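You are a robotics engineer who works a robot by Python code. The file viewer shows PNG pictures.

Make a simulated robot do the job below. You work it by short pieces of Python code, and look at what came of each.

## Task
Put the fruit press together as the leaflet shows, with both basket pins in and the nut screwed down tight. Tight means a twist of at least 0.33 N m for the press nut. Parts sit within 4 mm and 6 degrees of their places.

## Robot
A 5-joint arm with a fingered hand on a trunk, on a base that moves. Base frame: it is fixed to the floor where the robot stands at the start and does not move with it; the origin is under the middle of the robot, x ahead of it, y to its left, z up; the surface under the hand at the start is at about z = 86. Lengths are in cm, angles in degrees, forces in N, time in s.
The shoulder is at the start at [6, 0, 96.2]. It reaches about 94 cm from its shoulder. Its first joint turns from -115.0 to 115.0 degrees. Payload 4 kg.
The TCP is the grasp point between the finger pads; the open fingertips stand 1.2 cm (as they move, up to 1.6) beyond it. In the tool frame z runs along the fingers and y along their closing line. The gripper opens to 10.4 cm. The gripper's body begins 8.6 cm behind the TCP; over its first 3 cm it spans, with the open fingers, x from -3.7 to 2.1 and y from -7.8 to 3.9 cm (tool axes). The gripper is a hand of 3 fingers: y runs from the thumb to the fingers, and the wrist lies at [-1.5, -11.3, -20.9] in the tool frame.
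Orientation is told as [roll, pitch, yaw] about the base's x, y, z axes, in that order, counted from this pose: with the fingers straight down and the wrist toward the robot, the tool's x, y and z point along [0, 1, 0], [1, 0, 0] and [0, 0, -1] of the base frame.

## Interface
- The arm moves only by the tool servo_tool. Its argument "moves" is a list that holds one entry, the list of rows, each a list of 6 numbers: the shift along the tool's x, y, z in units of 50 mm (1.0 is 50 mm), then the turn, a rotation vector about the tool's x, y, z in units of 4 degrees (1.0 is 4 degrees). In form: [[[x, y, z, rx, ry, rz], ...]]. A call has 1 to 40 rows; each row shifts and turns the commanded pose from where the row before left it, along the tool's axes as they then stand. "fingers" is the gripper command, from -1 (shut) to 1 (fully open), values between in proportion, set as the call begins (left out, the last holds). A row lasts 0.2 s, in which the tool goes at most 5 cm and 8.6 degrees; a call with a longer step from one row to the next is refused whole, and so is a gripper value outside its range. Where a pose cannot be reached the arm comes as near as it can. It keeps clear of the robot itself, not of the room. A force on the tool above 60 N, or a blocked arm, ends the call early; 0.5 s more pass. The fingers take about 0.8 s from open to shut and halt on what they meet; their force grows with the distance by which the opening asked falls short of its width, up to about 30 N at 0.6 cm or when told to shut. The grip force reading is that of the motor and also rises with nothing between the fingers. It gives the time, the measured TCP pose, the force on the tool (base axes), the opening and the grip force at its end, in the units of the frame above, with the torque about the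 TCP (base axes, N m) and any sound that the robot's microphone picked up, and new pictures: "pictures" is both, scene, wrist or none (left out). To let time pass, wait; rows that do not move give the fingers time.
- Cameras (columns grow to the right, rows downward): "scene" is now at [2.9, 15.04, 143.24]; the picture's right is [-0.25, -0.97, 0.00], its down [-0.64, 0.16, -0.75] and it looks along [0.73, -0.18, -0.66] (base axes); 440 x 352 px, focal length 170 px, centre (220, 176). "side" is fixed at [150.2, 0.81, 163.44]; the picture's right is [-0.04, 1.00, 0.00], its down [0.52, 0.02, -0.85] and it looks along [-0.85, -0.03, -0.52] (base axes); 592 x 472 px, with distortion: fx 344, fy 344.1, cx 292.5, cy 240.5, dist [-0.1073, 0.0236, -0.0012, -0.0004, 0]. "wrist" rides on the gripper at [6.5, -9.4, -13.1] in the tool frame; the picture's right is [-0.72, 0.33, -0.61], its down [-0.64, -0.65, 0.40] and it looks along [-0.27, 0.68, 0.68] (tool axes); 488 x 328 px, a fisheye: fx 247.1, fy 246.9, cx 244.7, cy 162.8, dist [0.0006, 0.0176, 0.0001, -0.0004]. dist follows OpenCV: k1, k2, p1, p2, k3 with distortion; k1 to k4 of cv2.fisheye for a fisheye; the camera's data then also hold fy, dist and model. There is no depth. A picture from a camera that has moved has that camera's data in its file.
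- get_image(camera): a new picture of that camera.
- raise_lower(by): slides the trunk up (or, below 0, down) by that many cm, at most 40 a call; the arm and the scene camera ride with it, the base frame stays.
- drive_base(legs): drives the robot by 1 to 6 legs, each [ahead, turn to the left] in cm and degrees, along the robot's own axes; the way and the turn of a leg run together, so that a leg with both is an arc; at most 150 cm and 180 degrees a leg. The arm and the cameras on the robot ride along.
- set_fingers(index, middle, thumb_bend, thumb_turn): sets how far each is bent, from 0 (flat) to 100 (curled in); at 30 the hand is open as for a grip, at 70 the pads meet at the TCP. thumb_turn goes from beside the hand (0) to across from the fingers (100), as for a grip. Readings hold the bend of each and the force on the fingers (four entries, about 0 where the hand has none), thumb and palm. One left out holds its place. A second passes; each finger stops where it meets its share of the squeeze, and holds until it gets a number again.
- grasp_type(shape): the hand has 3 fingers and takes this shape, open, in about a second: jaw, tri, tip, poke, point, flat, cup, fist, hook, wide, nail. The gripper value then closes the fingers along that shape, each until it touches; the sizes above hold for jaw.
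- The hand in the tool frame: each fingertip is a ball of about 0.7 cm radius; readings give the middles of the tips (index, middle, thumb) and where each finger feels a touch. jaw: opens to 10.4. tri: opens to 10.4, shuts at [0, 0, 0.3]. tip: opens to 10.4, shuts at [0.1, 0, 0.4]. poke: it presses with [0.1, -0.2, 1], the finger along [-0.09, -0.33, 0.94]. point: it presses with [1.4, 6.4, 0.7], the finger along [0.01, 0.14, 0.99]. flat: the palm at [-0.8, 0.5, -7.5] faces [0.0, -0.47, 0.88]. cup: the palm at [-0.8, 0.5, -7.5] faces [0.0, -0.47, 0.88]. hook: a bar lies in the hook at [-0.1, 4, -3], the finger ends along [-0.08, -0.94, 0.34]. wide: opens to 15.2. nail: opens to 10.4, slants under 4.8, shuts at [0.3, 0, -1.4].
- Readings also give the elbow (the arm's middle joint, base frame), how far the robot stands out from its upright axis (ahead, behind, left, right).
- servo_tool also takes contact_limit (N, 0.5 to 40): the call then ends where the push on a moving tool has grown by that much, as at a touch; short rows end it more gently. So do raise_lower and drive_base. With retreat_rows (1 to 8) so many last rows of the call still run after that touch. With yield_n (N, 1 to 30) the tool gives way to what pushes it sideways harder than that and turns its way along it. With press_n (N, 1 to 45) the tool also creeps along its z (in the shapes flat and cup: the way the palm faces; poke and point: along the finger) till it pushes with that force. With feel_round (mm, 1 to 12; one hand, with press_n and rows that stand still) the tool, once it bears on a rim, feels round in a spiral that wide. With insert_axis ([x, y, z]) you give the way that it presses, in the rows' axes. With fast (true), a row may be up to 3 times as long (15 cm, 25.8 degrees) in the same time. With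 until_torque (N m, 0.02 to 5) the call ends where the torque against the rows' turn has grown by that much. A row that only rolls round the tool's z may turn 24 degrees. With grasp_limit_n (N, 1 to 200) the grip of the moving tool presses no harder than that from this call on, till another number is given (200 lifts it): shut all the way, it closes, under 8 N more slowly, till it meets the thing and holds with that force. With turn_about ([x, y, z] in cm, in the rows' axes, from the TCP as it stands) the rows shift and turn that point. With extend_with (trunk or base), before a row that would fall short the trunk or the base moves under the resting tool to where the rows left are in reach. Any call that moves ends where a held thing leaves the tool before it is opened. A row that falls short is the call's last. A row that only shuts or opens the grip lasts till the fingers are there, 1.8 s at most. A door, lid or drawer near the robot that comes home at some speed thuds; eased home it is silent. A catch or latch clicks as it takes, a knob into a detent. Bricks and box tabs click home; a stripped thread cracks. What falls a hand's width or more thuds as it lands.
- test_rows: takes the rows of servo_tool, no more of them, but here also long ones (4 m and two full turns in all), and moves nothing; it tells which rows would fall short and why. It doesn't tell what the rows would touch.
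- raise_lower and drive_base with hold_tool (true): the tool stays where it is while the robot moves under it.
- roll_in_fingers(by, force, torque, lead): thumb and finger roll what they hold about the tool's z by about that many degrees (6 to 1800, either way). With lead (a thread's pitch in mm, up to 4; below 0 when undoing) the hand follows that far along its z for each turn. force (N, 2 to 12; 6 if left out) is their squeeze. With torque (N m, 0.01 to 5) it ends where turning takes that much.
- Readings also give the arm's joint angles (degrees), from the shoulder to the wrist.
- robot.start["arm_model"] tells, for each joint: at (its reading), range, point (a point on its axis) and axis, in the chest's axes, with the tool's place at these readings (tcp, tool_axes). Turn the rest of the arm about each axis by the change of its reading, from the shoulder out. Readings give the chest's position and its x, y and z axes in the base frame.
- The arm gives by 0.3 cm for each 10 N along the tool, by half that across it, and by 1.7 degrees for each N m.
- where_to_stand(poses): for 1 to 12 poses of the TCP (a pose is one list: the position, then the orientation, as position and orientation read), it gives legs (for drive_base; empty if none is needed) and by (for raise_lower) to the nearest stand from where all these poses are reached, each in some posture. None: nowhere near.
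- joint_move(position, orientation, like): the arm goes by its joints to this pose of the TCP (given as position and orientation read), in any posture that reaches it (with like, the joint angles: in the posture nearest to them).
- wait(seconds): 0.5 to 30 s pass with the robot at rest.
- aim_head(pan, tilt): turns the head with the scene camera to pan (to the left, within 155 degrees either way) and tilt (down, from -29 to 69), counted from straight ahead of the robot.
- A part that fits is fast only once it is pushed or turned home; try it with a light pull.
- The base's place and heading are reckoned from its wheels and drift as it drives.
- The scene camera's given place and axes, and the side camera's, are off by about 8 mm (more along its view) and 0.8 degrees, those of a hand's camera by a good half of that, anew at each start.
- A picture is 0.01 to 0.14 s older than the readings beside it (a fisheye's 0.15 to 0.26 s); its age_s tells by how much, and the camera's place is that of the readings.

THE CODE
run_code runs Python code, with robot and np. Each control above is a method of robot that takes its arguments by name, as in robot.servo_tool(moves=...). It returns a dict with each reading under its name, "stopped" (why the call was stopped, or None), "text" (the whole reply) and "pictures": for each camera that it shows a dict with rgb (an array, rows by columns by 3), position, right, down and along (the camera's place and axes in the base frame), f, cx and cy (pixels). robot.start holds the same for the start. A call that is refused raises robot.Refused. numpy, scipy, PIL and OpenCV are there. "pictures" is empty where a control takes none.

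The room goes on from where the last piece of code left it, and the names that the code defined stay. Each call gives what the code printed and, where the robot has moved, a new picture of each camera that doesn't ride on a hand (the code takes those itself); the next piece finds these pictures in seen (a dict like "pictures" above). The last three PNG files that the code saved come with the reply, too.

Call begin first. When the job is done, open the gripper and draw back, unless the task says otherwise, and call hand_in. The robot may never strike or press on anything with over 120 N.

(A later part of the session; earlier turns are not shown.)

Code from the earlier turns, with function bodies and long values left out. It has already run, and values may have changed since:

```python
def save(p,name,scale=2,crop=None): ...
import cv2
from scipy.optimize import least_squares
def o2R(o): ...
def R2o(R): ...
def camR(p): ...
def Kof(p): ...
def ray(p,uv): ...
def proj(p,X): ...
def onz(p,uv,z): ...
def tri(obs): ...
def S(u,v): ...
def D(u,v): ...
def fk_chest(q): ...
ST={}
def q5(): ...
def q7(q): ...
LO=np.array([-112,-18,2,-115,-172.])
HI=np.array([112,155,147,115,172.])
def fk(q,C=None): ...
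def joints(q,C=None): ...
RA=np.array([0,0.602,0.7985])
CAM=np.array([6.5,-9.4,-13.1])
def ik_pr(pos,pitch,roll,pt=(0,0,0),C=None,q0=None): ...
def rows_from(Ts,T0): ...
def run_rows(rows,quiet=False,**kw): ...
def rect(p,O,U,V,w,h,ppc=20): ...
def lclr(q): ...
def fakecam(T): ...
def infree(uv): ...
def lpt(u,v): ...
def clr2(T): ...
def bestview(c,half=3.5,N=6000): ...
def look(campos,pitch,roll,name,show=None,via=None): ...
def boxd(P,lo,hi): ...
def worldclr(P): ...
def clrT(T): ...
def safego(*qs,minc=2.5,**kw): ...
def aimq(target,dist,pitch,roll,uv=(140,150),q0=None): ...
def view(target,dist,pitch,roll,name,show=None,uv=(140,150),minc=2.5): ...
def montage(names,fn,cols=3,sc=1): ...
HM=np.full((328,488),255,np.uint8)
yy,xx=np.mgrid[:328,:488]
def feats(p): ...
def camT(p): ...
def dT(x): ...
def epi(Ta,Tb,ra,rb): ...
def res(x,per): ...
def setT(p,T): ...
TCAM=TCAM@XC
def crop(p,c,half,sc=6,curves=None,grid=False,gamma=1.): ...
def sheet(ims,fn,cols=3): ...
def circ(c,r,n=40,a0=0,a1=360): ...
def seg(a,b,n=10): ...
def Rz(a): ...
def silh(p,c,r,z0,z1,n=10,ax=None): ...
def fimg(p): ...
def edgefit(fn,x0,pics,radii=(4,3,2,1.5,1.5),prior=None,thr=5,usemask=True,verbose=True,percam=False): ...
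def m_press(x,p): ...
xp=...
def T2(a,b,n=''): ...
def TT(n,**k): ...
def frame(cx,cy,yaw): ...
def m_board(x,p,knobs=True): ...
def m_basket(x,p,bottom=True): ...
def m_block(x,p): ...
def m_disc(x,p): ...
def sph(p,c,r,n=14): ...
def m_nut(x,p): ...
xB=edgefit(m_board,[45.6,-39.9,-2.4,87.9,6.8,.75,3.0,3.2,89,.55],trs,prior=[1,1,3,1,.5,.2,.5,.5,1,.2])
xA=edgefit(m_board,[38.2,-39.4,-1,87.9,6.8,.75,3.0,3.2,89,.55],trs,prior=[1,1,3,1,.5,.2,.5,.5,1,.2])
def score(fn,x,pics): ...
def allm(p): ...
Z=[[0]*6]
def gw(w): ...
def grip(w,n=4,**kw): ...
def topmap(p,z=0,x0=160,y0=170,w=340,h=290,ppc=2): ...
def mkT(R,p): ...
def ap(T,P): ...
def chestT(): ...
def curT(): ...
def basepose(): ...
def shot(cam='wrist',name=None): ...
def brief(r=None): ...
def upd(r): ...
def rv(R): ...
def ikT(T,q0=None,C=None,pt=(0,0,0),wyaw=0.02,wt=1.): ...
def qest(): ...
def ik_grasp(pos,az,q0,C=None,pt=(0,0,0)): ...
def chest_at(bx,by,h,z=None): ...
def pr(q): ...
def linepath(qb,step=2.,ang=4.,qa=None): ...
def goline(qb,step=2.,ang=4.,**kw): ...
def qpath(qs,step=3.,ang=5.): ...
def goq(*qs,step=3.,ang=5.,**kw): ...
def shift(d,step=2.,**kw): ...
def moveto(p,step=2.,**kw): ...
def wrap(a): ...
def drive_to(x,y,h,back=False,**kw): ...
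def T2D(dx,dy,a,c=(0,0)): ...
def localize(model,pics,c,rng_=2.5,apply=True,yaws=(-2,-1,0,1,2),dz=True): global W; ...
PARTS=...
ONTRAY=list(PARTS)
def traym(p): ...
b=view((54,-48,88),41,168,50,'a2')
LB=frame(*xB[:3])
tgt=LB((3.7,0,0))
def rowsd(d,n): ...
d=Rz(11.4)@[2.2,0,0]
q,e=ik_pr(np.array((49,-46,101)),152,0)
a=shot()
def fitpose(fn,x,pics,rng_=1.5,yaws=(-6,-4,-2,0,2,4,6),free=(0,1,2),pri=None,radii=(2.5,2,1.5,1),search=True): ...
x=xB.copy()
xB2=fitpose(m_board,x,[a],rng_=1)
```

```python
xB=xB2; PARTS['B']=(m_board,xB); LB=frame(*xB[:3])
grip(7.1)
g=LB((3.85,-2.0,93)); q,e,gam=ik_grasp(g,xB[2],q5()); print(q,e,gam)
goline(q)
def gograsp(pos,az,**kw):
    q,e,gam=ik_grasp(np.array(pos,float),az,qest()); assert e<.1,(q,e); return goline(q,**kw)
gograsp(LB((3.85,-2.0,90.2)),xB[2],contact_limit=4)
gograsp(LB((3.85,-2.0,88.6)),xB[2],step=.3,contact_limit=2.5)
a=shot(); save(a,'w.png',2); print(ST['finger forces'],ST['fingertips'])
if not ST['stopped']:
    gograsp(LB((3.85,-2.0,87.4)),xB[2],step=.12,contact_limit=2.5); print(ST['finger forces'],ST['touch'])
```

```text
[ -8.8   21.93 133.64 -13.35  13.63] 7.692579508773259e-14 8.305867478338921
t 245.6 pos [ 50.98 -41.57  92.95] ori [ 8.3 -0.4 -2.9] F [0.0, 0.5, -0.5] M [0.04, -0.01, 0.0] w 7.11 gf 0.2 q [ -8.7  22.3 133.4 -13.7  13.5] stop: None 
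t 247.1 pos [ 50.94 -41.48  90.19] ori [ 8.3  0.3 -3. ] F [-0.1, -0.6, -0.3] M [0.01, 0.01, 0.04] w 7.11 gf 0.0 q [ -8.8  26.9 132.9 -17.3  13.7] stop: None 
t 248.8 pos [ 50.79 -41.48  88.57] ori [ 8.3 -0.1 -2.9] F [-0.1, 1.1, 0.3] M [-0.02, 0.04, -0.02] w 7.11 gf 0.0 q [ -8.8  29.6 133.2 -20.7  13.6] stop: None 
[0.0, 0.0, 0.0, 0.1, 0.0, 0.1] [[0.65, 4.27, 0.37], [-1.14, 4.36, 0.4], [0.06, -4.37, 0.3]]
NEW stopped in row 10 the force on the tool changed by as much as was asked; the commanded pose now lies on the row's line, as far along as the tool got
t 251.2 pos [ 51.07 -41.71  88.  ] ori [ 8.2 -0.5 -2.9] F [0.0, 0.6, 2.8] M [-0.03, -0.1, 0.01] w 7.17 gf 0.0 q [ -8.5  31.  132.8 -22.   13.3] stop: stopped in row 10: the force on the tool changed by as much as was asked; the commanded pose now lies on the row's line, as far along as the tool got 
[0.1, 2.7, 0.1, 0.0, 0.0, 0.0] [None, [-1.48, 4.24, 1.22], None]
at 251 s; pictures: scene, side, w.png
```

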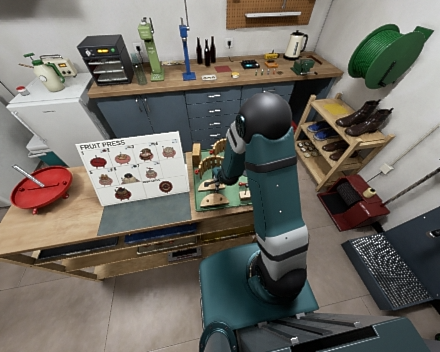

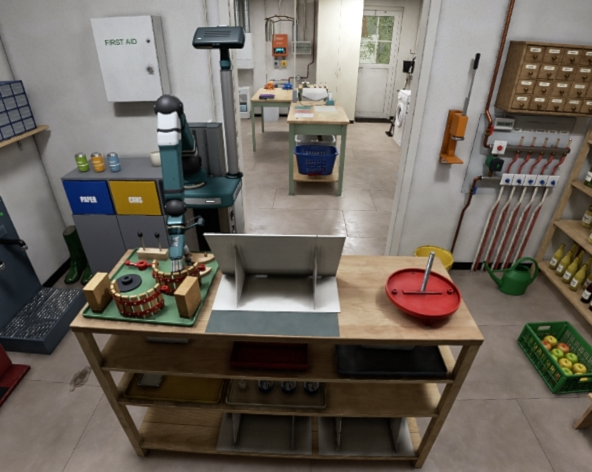

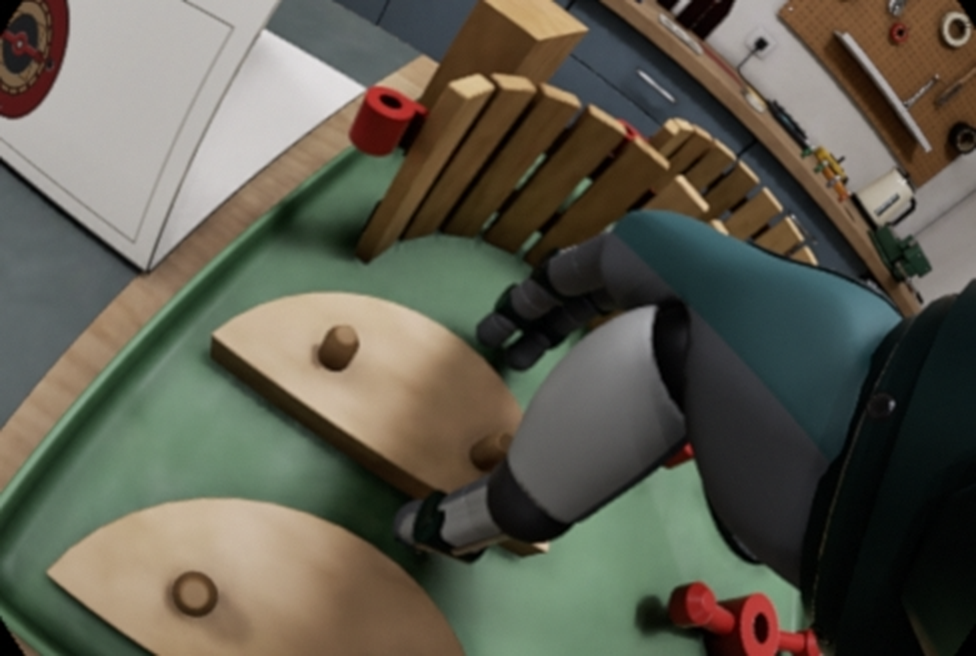

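```python
shift((0,0,.12),quiet=True)
upd(robot.servo_tool(moves=[Z*8],fingers=-1,grasp_limit_n=14)); brief(); print(ST['finger forces'],ST['fingertips'],ST['touch'])
Tg=curT(); a=shot()
shift((0,0,2),step=.5); print(ST['finger forces'],ST['fingertips'],ST['touch'])
upd(robot.wait(seconds=1)); brief()
b=shot()
sheet([crop(p,(170,190),(150,120),3) for p in(a,b)],'m.png',1)
```

```text
t 254.2 pos [ 50.94 -41.48  87.97] ori [ 8.2 -0.2 -3. ] F [-0.3, 0.3, -0.5] M [0.04, -0.01, -0.02] w 4.97 gf 14.2 q [ -8.7  30.8 132.7 -21.5  13.5] stop: None 
[9.1, 4.6, 0.1, 0.1, 14.1, 0.0] [[0.61, 3.26, 0.47], [-1.06, 2.75, 0.4], [0.0, -3.67, 0.3]] [[0.76, 2.79, 0.42], [-0.89, 2.23, 0.4], [-0.04, -3.14, 0.34]]
t 256.0 pos [ 51.03 -41.56  89.97] ori [ 8.2 -0.2 -3. ] F [-0.1, -0.1, -0.7] M [0.01, 0.0, 0.05] w 4.97 gf 13.7 q [ -8.6  27.3 133.2 -18.5  13.4] stop: None 
[9.0, 4.8, 0.1, 0.0, 14.1, 0.1] [[0.61, 3.26, 0.47], [-1.06, 2.75, 0.4], [0.0, -3.67, 0.3]] [[0.65, 2.77, 0.45], [-0.85, 2.3, 0.41], [0.03, -3.04, 0.26]]
t 257.0 pos [ 51.02 -41.56  89.97] ori [ 8.2 -0.2 -3. ] F [-0.8, 0.8, -0.2] M [-0.02, 0.0, 0.01] w 4.97 gf 14.2 q [ -8.6  27.3 133.2 -18.5  13.4] stop: None
at 257 s; pictures: scene, side, m.png
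```

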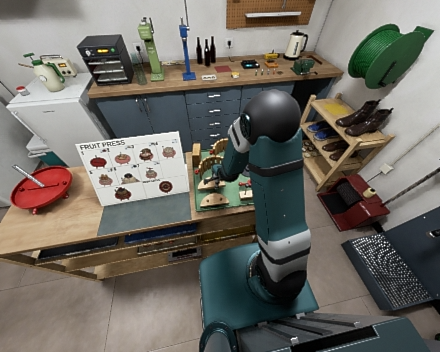

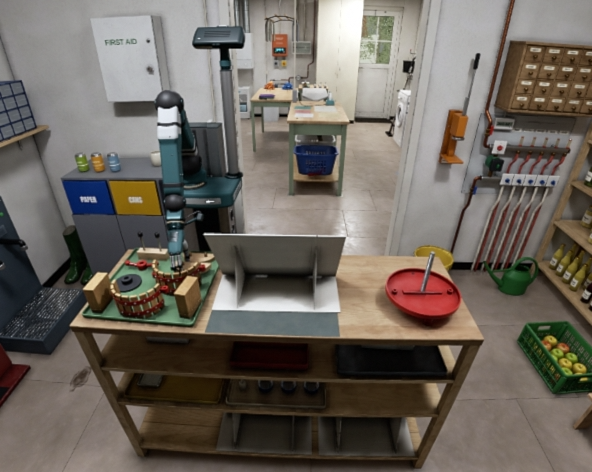

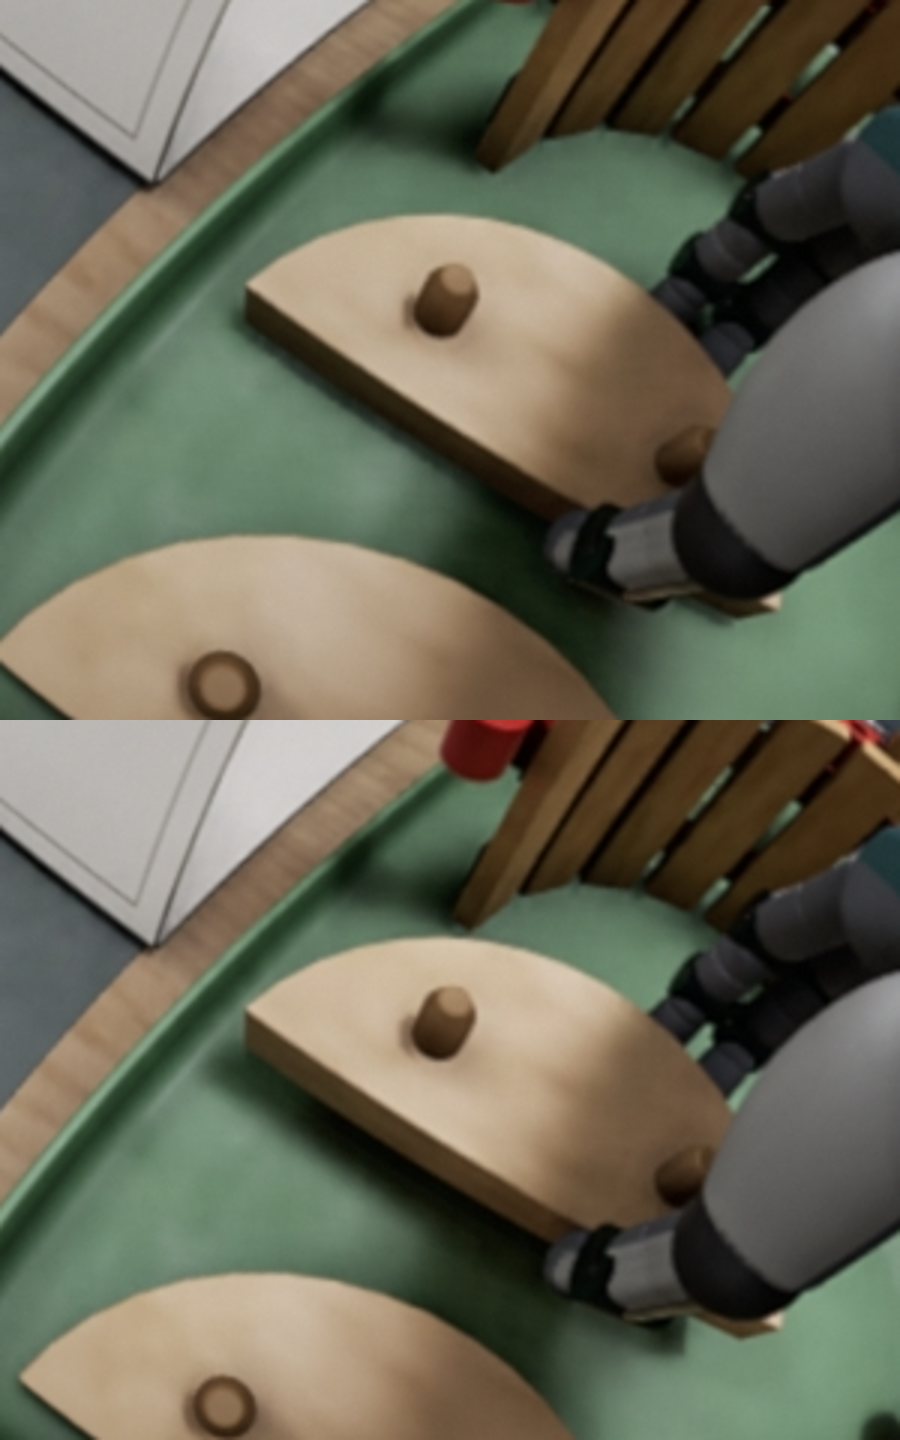

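```python
def pmask(poly):
    m=np.full((328,488),255,np.uint8); cv2.fillPoly(m,[np.array(poly)],0); m[np.hypot(xx-244,yy-164)>268]=0; return m
HMB=pmask([(234,165),(262,125),(296,110),(315,98),(350,104),(450,148),(488,132),(488,328),(395,328),(395,296),(340,230),(282,275),(240,280),(198,264),(198,240),(240,224),(256,196),(236,180)])
a['mask']=HMB; b['mask']=HMB
xg=fitpose(lambda x,p:m_board(x,p,False),xB,[a],rng_=.5,yaws=(-2,0,2))
def poseT(x,z): return mkT(Rz(x[2]),(x[0],x[1],z))
ZT=86.6; ZP=90.62
G=np.linalg.inv(a['tcp'])@poseT(xg,ZT); print(G)
ONTRAY.remove('B')
PC=np.array([62.89,41.41,1.2]); LP=frame(*PC)
def stand_for(Ttool,bx=0.,h=0.):
    a_=Ttool[:3,:3]@RA; w=ap(Ttool,(-1.5,-11.3,-20.9)); az=np.arctan2(a_[1],a_[0])
    if np.cos(az)<0: az+=np.pi
    sx=bx+6*np.cos(np.radians(h)); sy=w[1]-(w[0]-sx)*np.tan(az)
    return bx,sy-6*np.sin(np.radians(h)),h
Tb=mkT(Rz(PC[2]),LP((1.7,0,ZP))); Tt=Tb@np.linalg.inv(G); st=stand_for(Tt,-.5); print(Tt[:3,3],st,ikT(Tt,C=chest_at(*st)))
shift((0,0,12),quiet=True); moveto((47,-42,121))
c=shot(); sheet([crop(p,(170,190),(150,120),3,curves=[ap(p['tcp']@G@np.linalg.inv(poseT(xg,ZT)),cv) for cv in m_board(xg,p)]) for p in(a,c)],'m.png',2)
```

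```text
fit [ 46.97 -39.17  -1.11] sd [0.01 0.02 0.24] n [25] med 0.06
[[ 0.03  0.99  0.14  1.89]
 [ 1.   -0.03  0.   -4.08]
 [ 0.01  0.14 -0.99  1.64]
 [ 0.    0.    0.    1.  ]]
[68.64 39.29 91.99] (-0.5, np.float64(25.900424431429094), 0.0) (array([-9.96, 43.23, 94.8 ,  4.02, 13.39]), array([0.  , 0.  , 0.02]))
t 261.3 pos [ 46.91 -42.13 120.89] ori [ 8.  -0.4 -2.6] F [-0.6, -0.1, -0.6] M [-0.01, -0.05, 0.0] w 4.83 gf 14.1 q [ -8.7 -14.6 121.2  35.5  13.1] stop: None
at 261 s; pictures: scene, side, m.png
```

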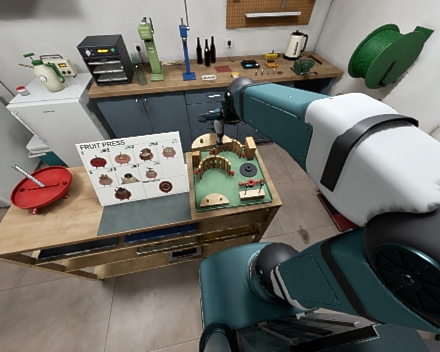

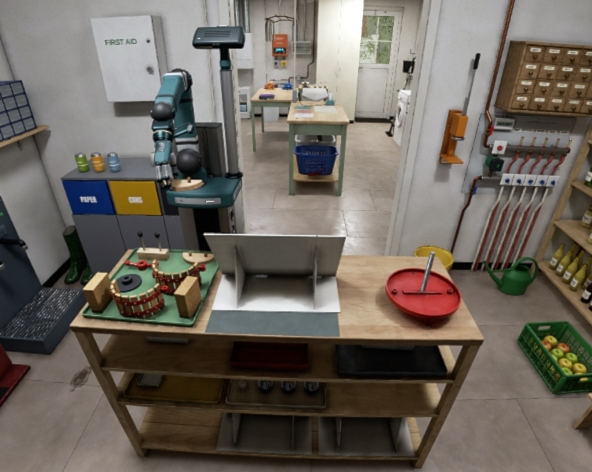

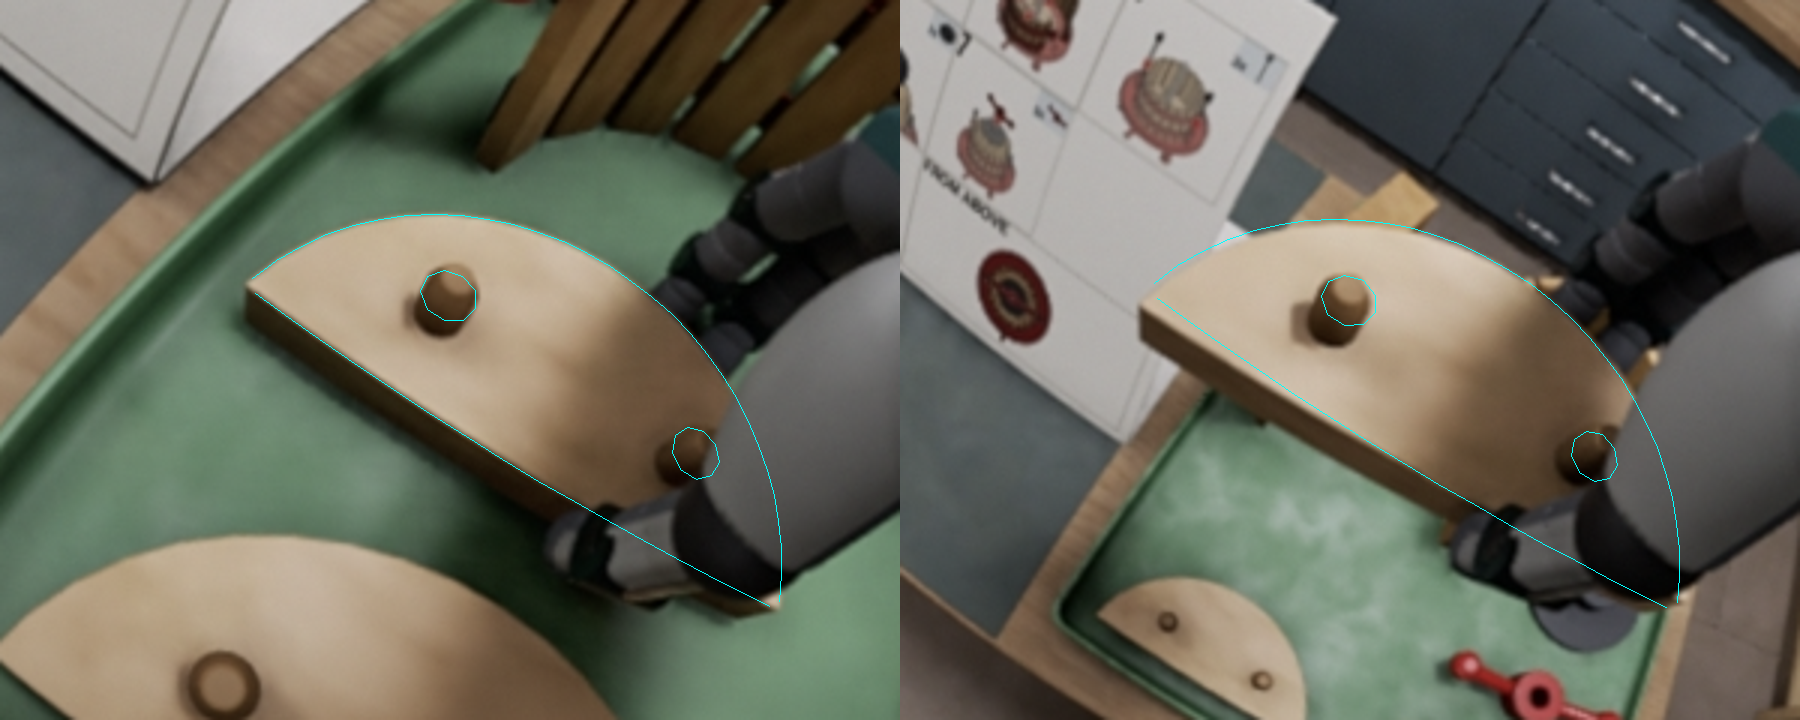

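```python
print(ST['time'],ST['grip_width'],ST['finger forces'],ST['fingertips'],ST['touch'])
for i in range(2):
    upd(robot.wait(seconds=1.5)); print(ST['time'],ST['grip_width'],ST['finger forces'],ST['fingertips'],ST['touch'])
d=shot()
sheet([crop(p,(170,190),(150,120),3,curves=[ap(p['tcp']@G@np.linalg.inv(poseT(xg,ZT)),cv) for cv in m_board(xg,p)]) for p in(c,d)],'m.png',2)
```

```text
261.3 4.83 [8.2, 4.7, 0.0, 0.0, 13.7, 0.0] [[0.55, 3.21, 0.38], [-1.13, 2.83, 0.35], [-0.09, -3.65, 0.27]] [[0.63, 2.79, 0.32], [-0.95, 2.34, 0.46], [-0.04, -3.16, 0.31]]
262.8 4.83 [8.3, 4.7, 0.0, 0.0, 13.9, 0.0] [[0.55, 3.21, 0.38], [-1.13, 2.83, 0.35], [0.01, -3.56, 0.26]] [[0.64, 2.83, 0.45], [-0.91, 2.24, 0.53], [-0.06, -3.14, 0.35]]
264.3 4.83 [8.3, 4.8, 0.0, 0.0, 13.8, 0.1] [[0.55, 3.21, 0.38], [-1.13, 2.83, 0.35], [0.01, -3.56, 0.26]] [[0.67, 2.82, 0.38], [-0.81, 2.35, 0.46], [-0.02, -3.1, 0.32]]
at 264 s; pictures: scene, side, m.png
```

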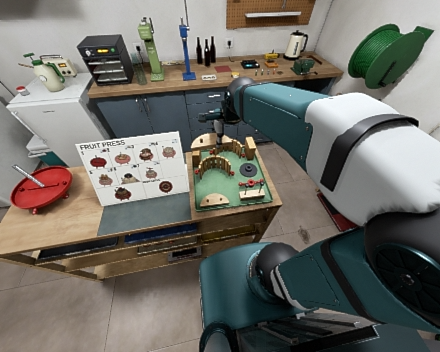

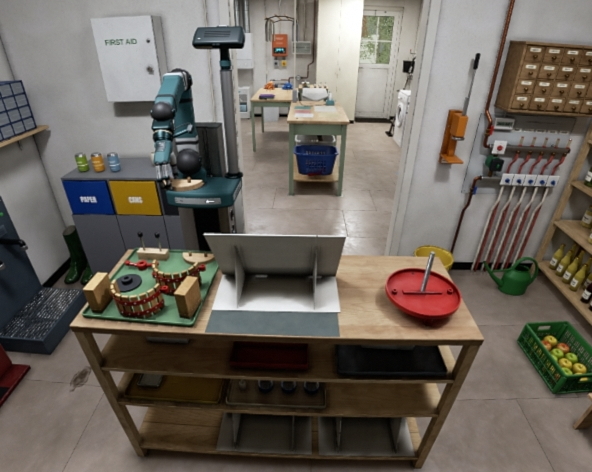

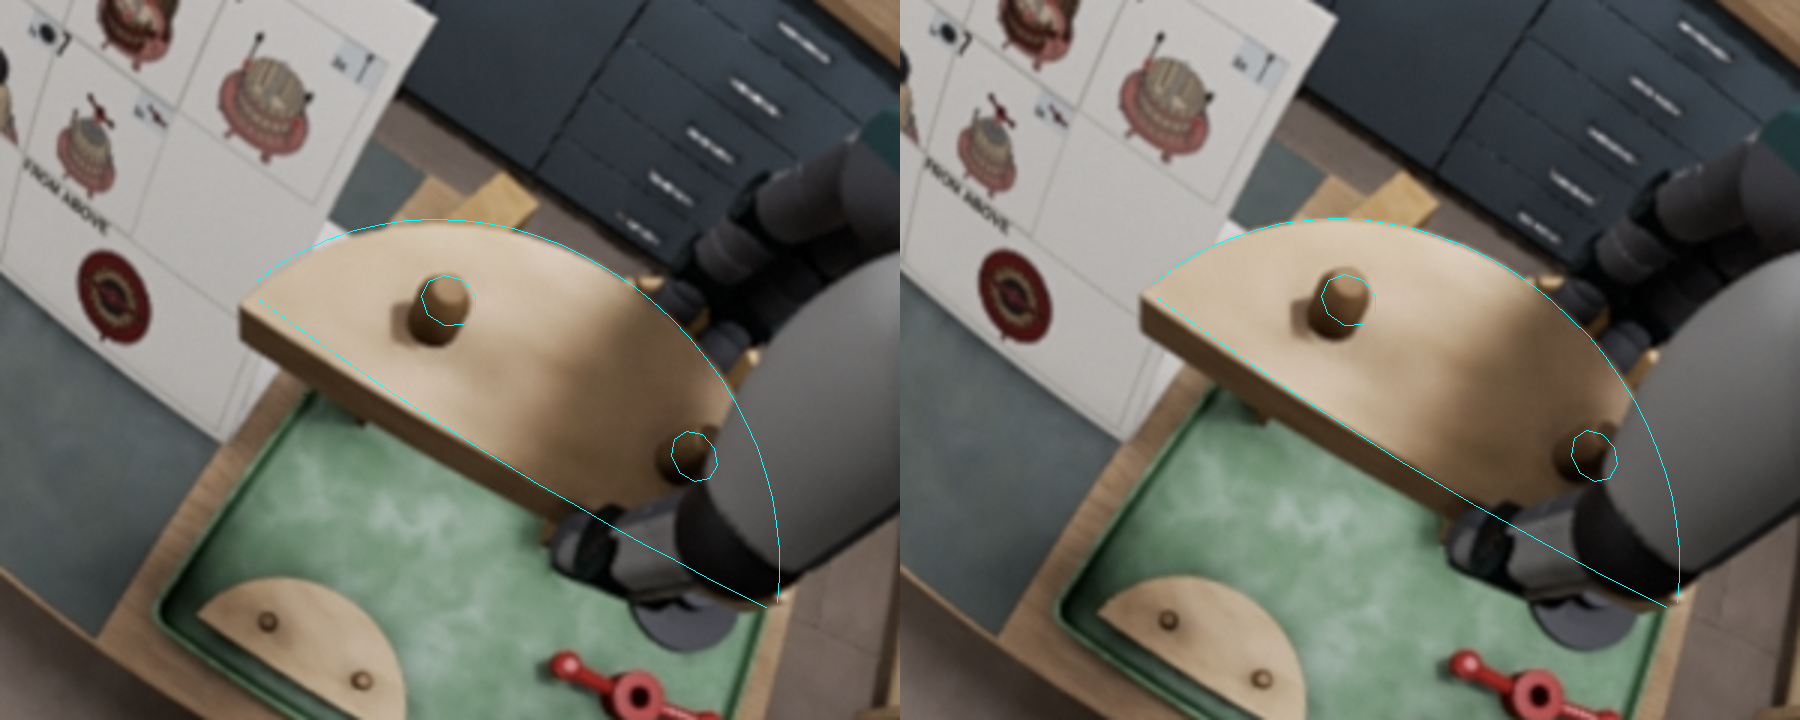

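```python
_shot=shot
def shot(cam='wrist',name=None):
    p=_shot(cam,name)
    if cam=='wrist': p['tcp']=camT(p)@np.linalg.inv(TCAM)
    return p
r=drive_to(-0.5,25.5,0); brief()
def pressm(p): return m_press(xp,p)
q,e=aimq((62.9,41.4,92),40,143,13,uv=(150,85)); print(q,e,fk(q)[:3,3])
```

```text
legs [[0.0, 90.7], [75.5, 0.0], [0.0, -89.9]] base [-3.18 23.68  1.18] t 276.0 None 
t 276.0 pos [ 43.61  33.62 120.96] ori [ 7.7 -0.4  0.3] F [-0.4, 0.2, -1.2] M [0.03, 0.01, 0.0] w 4.79 gf 14.2 q [ -8.7 -14.6 121.   35.6  12.6] stop: None 
[  0.02  -3.56 139.69   6.87  13.  ] 1.6915174069741978e-10 [ 43.17  27.29 104.54]
at 276 s; pictures: scene, side
```

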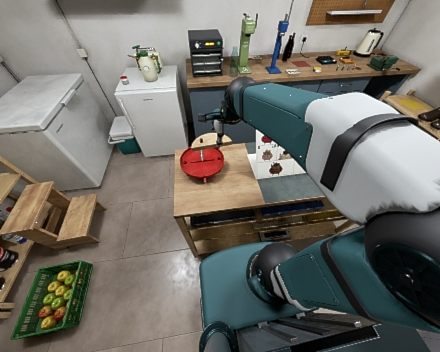

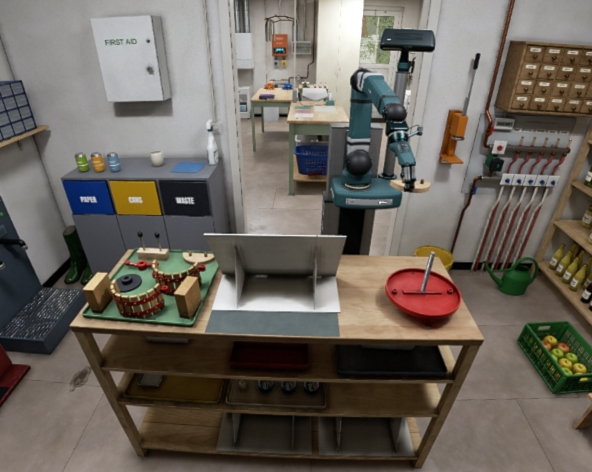

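```python
def settle(): upd(robot.wait(seconds=.5))
def goobj(Tobj,G,line=True,**kw):
    q,e=ikT(Tobj@np.linalg.inv(G),qest()); assert e[0]<.15 and e[1]<1,(q,e)
    return goline(q,**kw) if line else goq(q,**kw)
def objT(): return curT()@G
moveto((45,31,106)); settle(); a=shot()
moveto((50,33,117),quiet=True); moveto((69,36,117)); settle(); b=shot()
HMB2=HMB.copy(); cv2.fillPoly(HMB2,[np.array([(94,160),(130,138),(190,135),(245,165),(290,275),(200,250),(94,188)])],0)
a['mask']=HMB2;b['mask']=HMB2
localize(pressm,[a,b],PC[:2],rng_=3)
sheet([crop(p,(150,164),(150,164),3,curves=pressm(p)) for p in(a,b)],'m.png',2)
```

```text
t 278.7 pos [ 44.95  31.19 106.14] ori [ 7.6 -0.4 -3.2] F [-0.4, 0.3, 0.1] M [-0.01, -0.03, 0.01] w 4.79 gf 14.1 q [ -5.   -2.  135.5   8.6  12.4] stop: None 
t 283.5 pos [ 69.05  36.19 116.87] ori [ 7.6 -0.2 -1.5] F [-0.2, 0.7, -1.0] M [-0.01, 0.02, 0.01] w 4.78 gf 14.3 q [-6.9 29.9 73.1 39.  12.5] stop: None 
fit [-0.73 -1.46  0.26 -0.06] sd [0.05 0.05 0.11 0.04] n [156, 201] med 0.23
base now [-2.52 25.44  1.02]
at 284 s; pictures: scene, side, m.png
```

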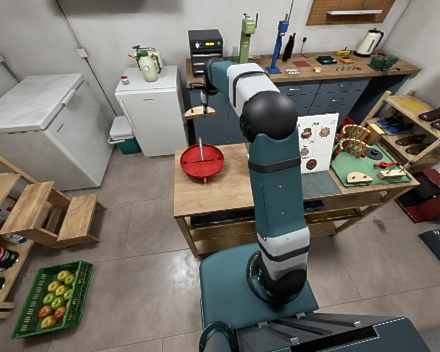

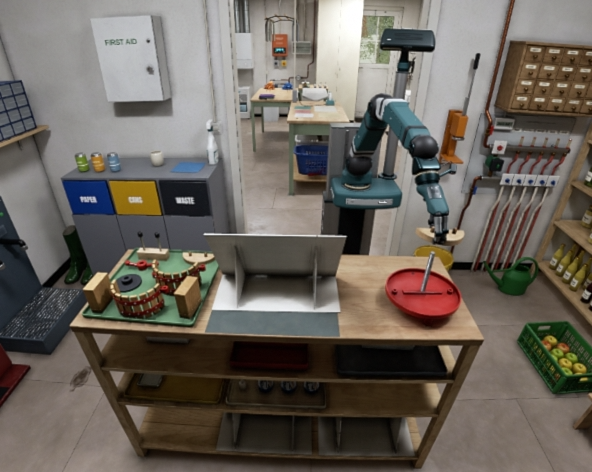

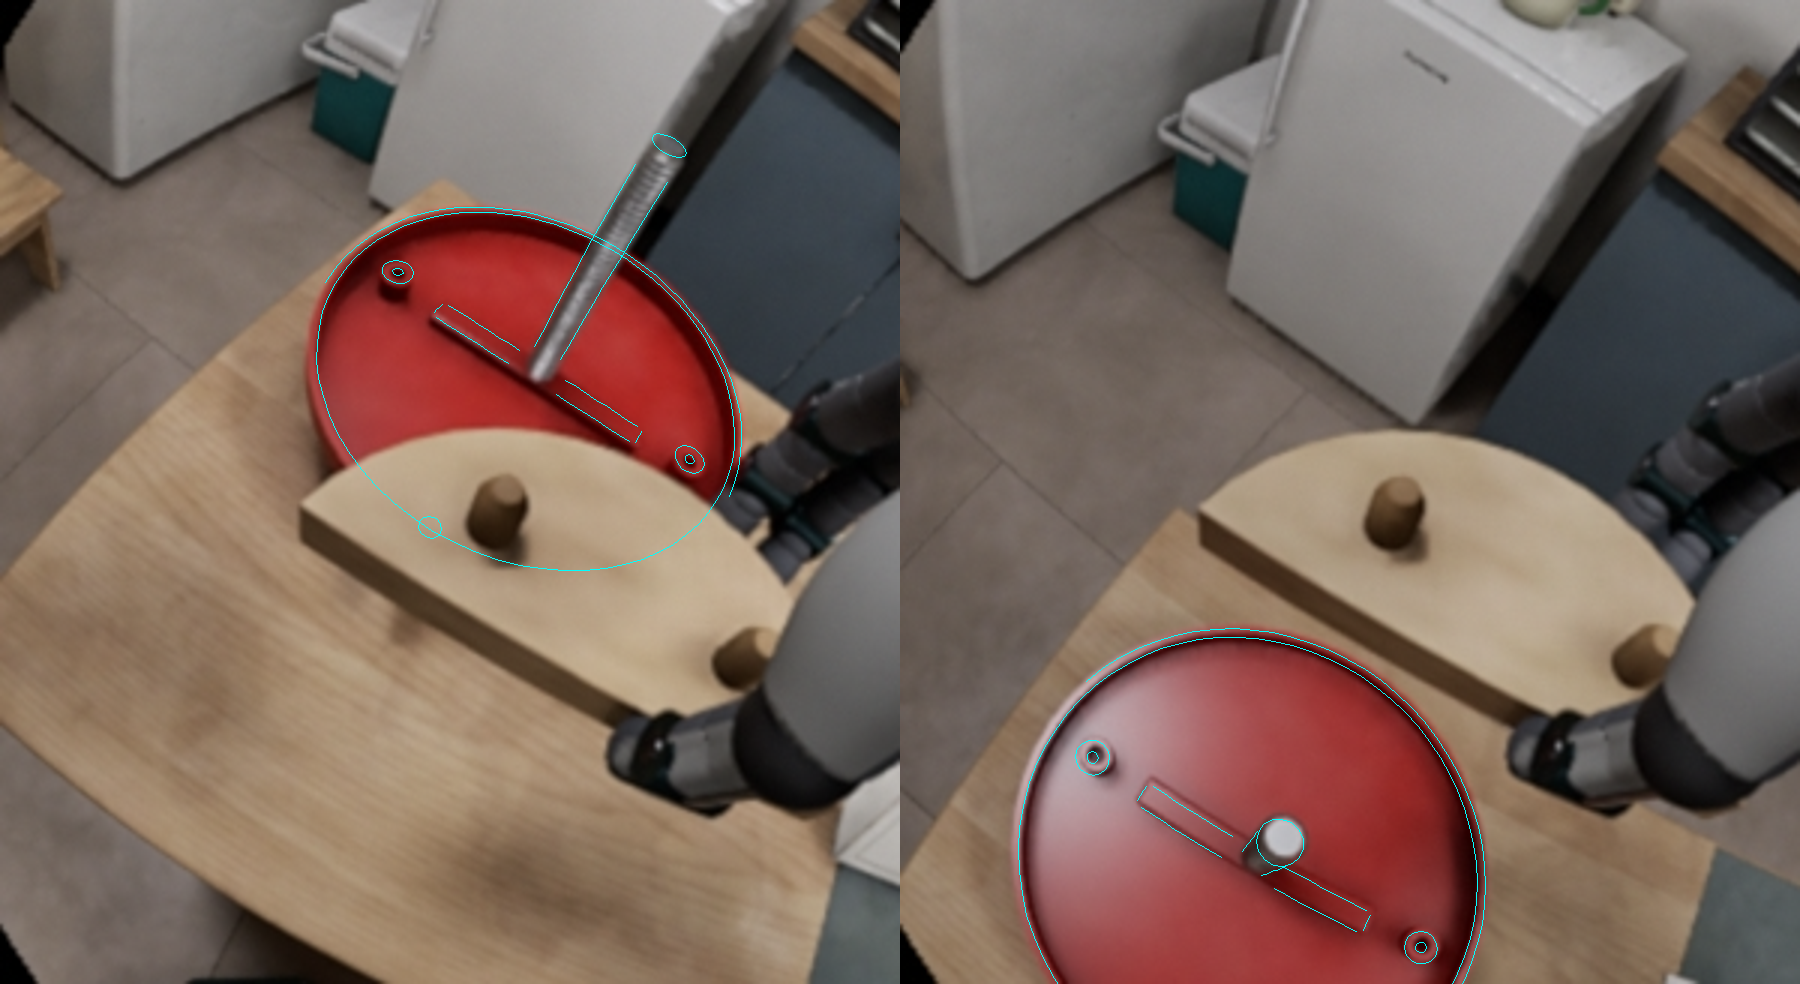

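```python
def inhand(localfn,G,pics,prior=(.5,.5,.2,1.5,1.5,4),radii=(4,3,2,1.5,1)):
    def fn(x,p): return [ap(p['tcp']@G@dT(x),c) for c in localfn()]
    x=edgefit(fn,np.zeros(6),pics,radii=radii,prior=prior); return G@dT(x)
def board_local(hand=True):
    x=xA.copy(); x[:3]=0; x[3]-=ZT; x[8]-=ZT; o=m_board(x,None,False)
    return o+[seg((x[5],-6.5,0),(x[5],6.5,0),14)]
a['mask']=HMB;b['mask']=HMB
G=inhand(board_local,G,[a,b])
def PT(ox,oy,z,yaw=0): return mkT(Rz(PC[2]+yaw),LP((ox,oy,z)))
goobj(PT(2.1,0,110),G); print(objT()[:3,3],rv(objT()[:3,:3]))
goobj(PT(2.1,0,98),G,step=.5,contact_limit=3); a=shot()
if not ST['stopped']: goobj(PT(2.1,0,94),G,step=.4,contact_limit=3)
b=shot(); print(objT()[:3,3],rv(objT()[:3,:3]))
sheet([crop(p,(180,164),(180,164),2.5,curves=pressm(p)+[ap(p['tcp']@G,c) for c in board_local()]) for p in(a,b)],'m.png',2)
save(shot('side'),'d.png',6,(370,190,490,330))
```

```text
fit [ 0.08 -0.09 -0.05 -1.31  0.42  1.77] sd [0.04 0.04 0.09 0.94 0.38 0.44] n [33, 32] med 0.26
t 284.9 pos [ 68.57  39.32 111.39] ori [ 9.3 -0.5 -2.6] F [-0.3, 0.3, 0.2] M [-0.03, 0.02, 0.02] w 4.78 gf 13.8 q [-8.3 30.  82.2 29.2 15.3] stop: None 
[ 64.68  41.54 109.99] [-0.23  0.06  1.12]
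t 290.3 pos [69.13 39.25 99.52] ori [ 9.3 -0.5 -2.6] F [-0.1, 0.3, -0.7] M [-0.01, -0.03, -0.01] w 4.76 gf 13.6 q [-8.2 39.  88.  14.4 15.2] stop: None 
t 292.8 pos [68.75 39.41 95.33] ori [ 9.7 -0.6 -2.8] F [-0.5, -0.2, -0.7] M [-0.03, 0.01, -0.03] w 4.76 gf 14.0 q [-8.2 42.7 89.3  9.5 15.6] stop: None 
[64.87 41.65 93.94] [ 0.17 -0.06  0.92]
at 293 s; pictures: scene, side, m.png, d.png
```

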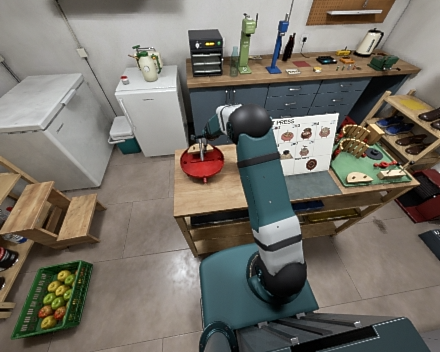

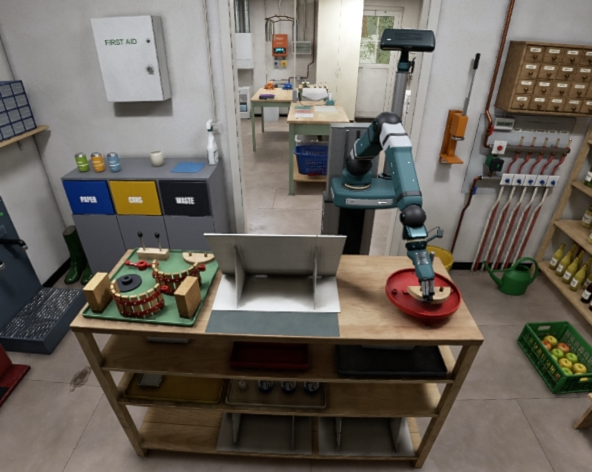

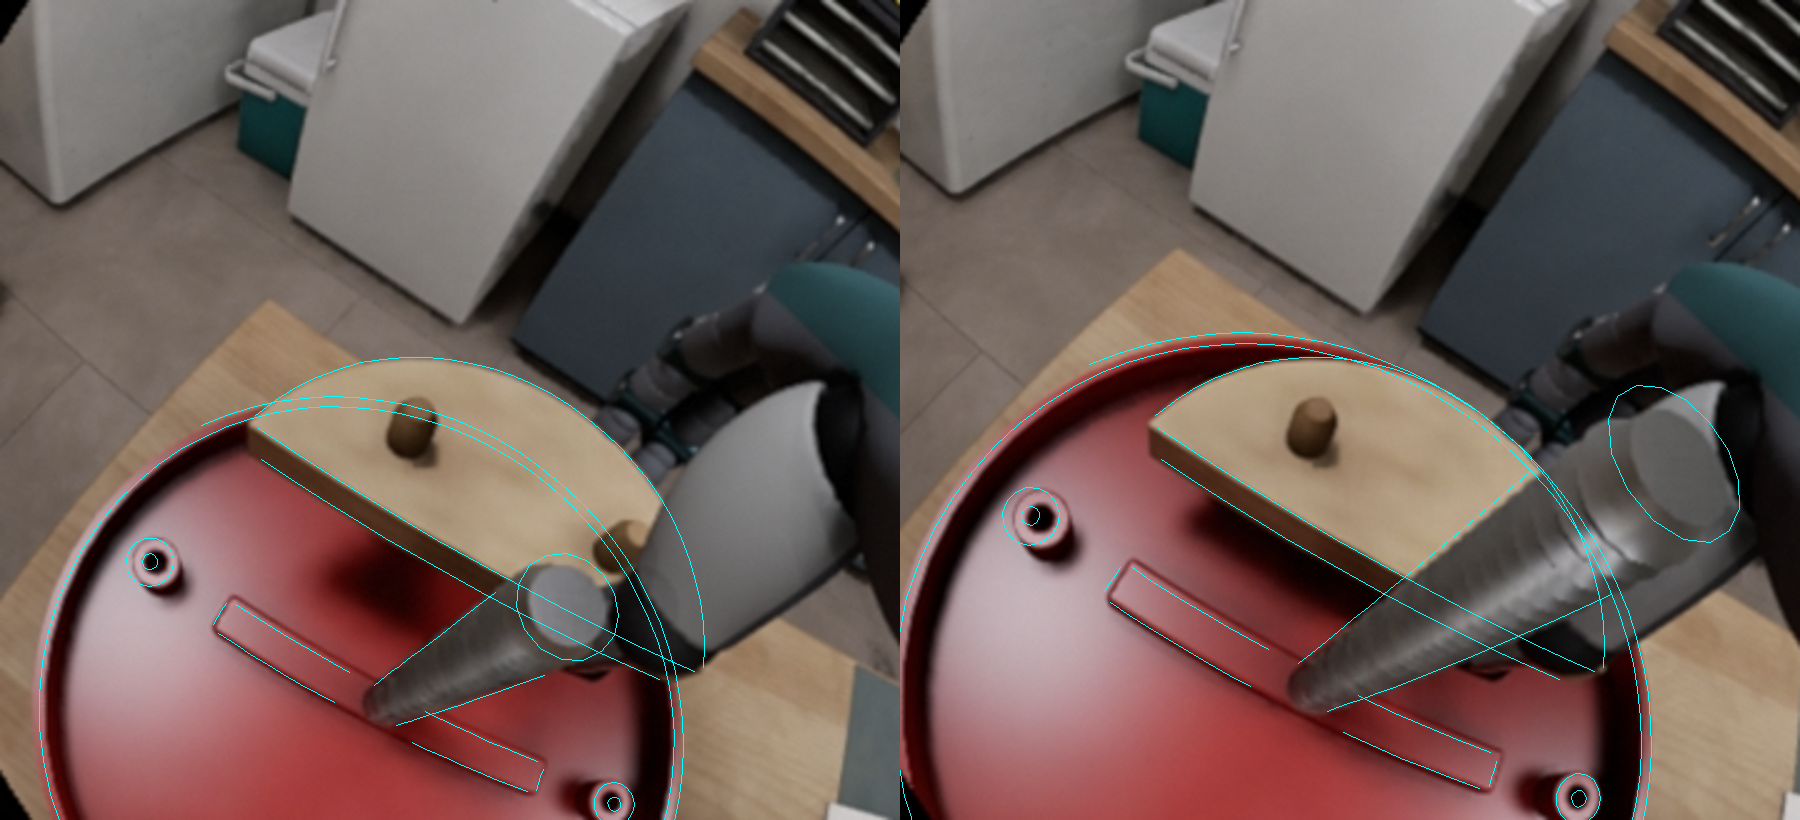

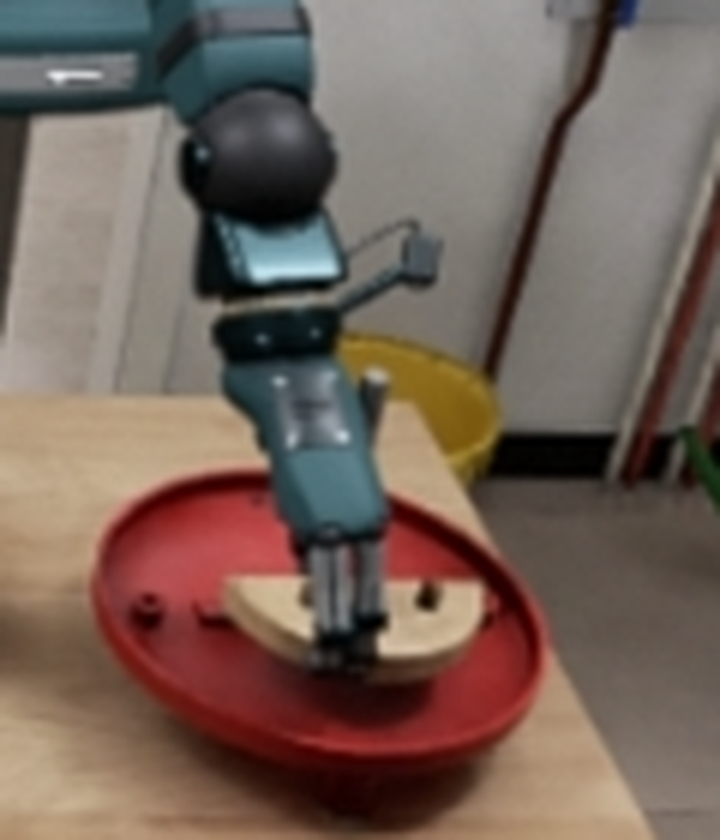

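```python
goobj(PT(2.2,0,91.5),G,step=.25,contact_limit=2.5); print(objT()[:3,3],rv(objT()[:3,:3]),ST['finger forces'])
if not ST['stopped']:
    run_rows(rowsd((0,0,-1.5),15),contact_limit=2.5); print(objT()[:3,3],rv(objT()[:3,:3]),ST['finger forces'],ST['touch'])
b=shot()
sheet([crop(p,(244,164),(244,164),2.5,curves=pressm(p)+[ap(p['tcp']@G,c) for c in board_local()]) for p in(b,)],'m.png',2)
```

```text
t 295.1 pos [68.94 39.23 92.89] ori [ 9.6 -0.6 -2.9] F [-0.1, 0.6, -0.7] M [-0.01, 0.0, 0.03] w 4.76 gf 13.4 q [-8.1 45.3 89.3  6.8 15.5] stop: None 
[65.06 41.48 91.5 ] [ 0.07 -0.05  0.82] [7.7, 4.6, 0.0, 0.0, 12.8, 0.1]
t 298.0 pos [68.94 39.16 91.92] ori [ 9.6 -0.5 -2.7] F [-0.2, -0.7, 0.6] M [0.0, 0.0, 0.02] w 4.76 gf 14.2 q [-8.1 46.4 89.   6.  15.6] stop: stopped in row 12: the force on the tool changed by as much as was asked; the commanded pose now lies on the row's line, as far along as the tool got 
[65.06 41.39 90.53] [0.07 0.05 1.02] [8.1, 4.8, 0.1, 0.0, 13.5, 0.0] [[0.72, 2.91, 0.4], [-0.93, 2.34, 0.52], [0.09, -2.99, 0.36]]
at 298 s; pictures: scene, side, m.png
```

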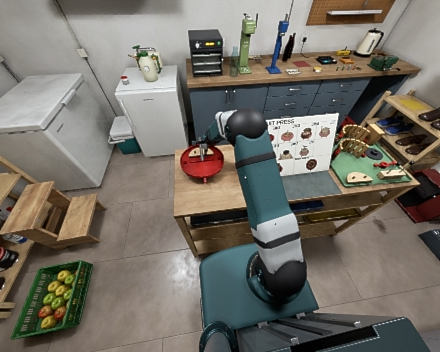

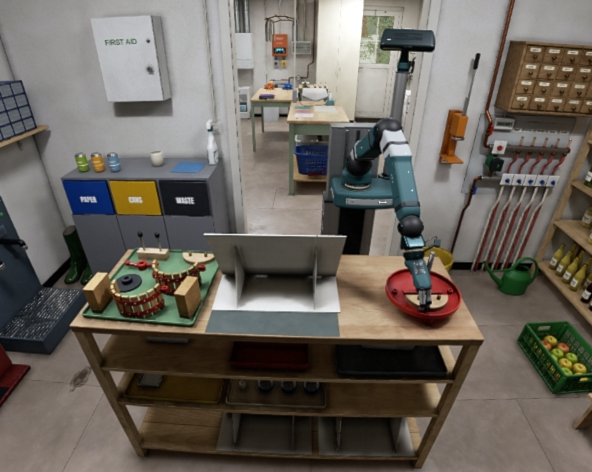

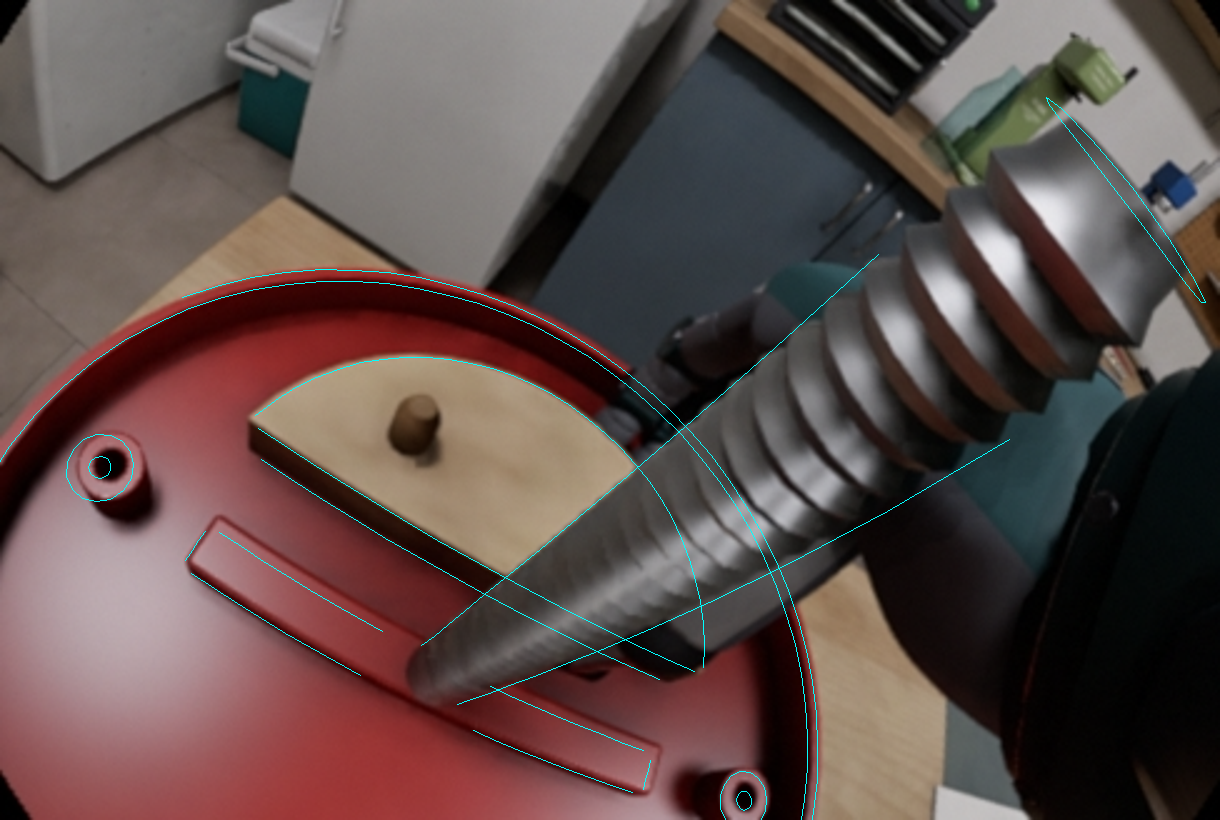

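```python
grip(6.5,6); brief(); print(ST['finger forces'],ST['fingertips'])
shift((0,0,3),step=.5,contact_limit=4)
if not ST['stopped']: shift((0,0,16),step=1,contact_limit=5)
HM=HM|0; HMC=HM&HMB
settle(); a=shot(); a['mask']=HMB
xP1=xA.copy(); xP1[:3]=[*LP((2.2,0,0))[:2],1.2]; xP1[3]+=ZP-ZT; xP1[8]+=ZP-ZT
xP1=fitpose(m_board,xP1,[a],rng_=.5,yaws=(-3,0,3))
sheet([crop(p,(150,210),(150,118),4,curves=pressm(p)+m_board(xP1,p)) for p in(a,)],'m.png',2)
def ik_az(pos,az,pitch,pt,q0=None,C=None):
    """tool x lies (seen from above) square to azimuth az"""
    q0=qest() if q0 is None else q0; y=Rz(az)@[1,0,0]
    def f(q): F=fk(q,C); return np.r_[ap(F,pt)-pos,F[:3,0]@y*30,(q[1]+q[2]+q[3]-pitch)*.5]
    o=least_squares(f,np.clip(q0,LO+.1,HI-.1),bounds=(LO,HI)); return o.x,np.linalg.norm(o.fun)
FM=np.array([-.25,2.7,.38])
for ox in(3,0):
    q,e=ik_az(LP((7.7+ox,0,91.6)),1.2,165,FM); T=fk(q); print(q,e,ap(T,[[0,-2.8,.3],[-1.5,-5.6,-13.3],CAM]).ravel(),T[:3,0])
```

```text
t 300.2 pos [68.81 39.15 92.01] ori [ 9.7 -0.8 -2.7] F [-1.3, 1.2, 3.3] M [-0.02, -0.17, 0.05] w 6.52 gf 0.2 q [-8.1 46.3 89.2  5.6 15.4] stop: None 
[0.0, 3.1, 0.1, 0.0, 0.1, 0.0] [[0.59, 4.01, 0.35], [-1.16, 4.08, 0.39], [0.03, -4.05, 0.31]]
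t 302.6 pos [69.01 38.99 94.87] ori [ 9.6 -0.5 -3. ] F [-0.7, -0.5, 0.3] M [0.0, 0.02, -0.02] w 6.45 gf 0.0 q [-8.  43.4 88.9  9.  15.5] stop: None 
t 309.4 pos [ 69.03  39.09 110.78] ori [ 9.6 -0.6 -3. ] F [0.4, 0.6, -0.8] M [0.0, 0.0, -0.01] w 6.45 gf 0.0 q [-8.  30.8 82.  28.6 15.5] stop: None 
fit [64.98 41.72  0.95] sd [0.01 0.02 0.24] n [63] med 0.18
[-10.18  64.33  46.06  54.61  10.76] 4.383310947181627e-14 [ 68.53  41.67  93.77  71.13  39.57 107.33  67.37  47.42 108.96] [-0.02  1.    0.05]
[-10.62  57.1   59.98  47.92  11.21] 1.454318728477836e-14 [ 65.53  41.61  93.77  68.14  39.47 107.32  64.38  47.32 108.98] [-0.02  1.    0.05]
at 310 s; pictures: scene, side, m.png
```

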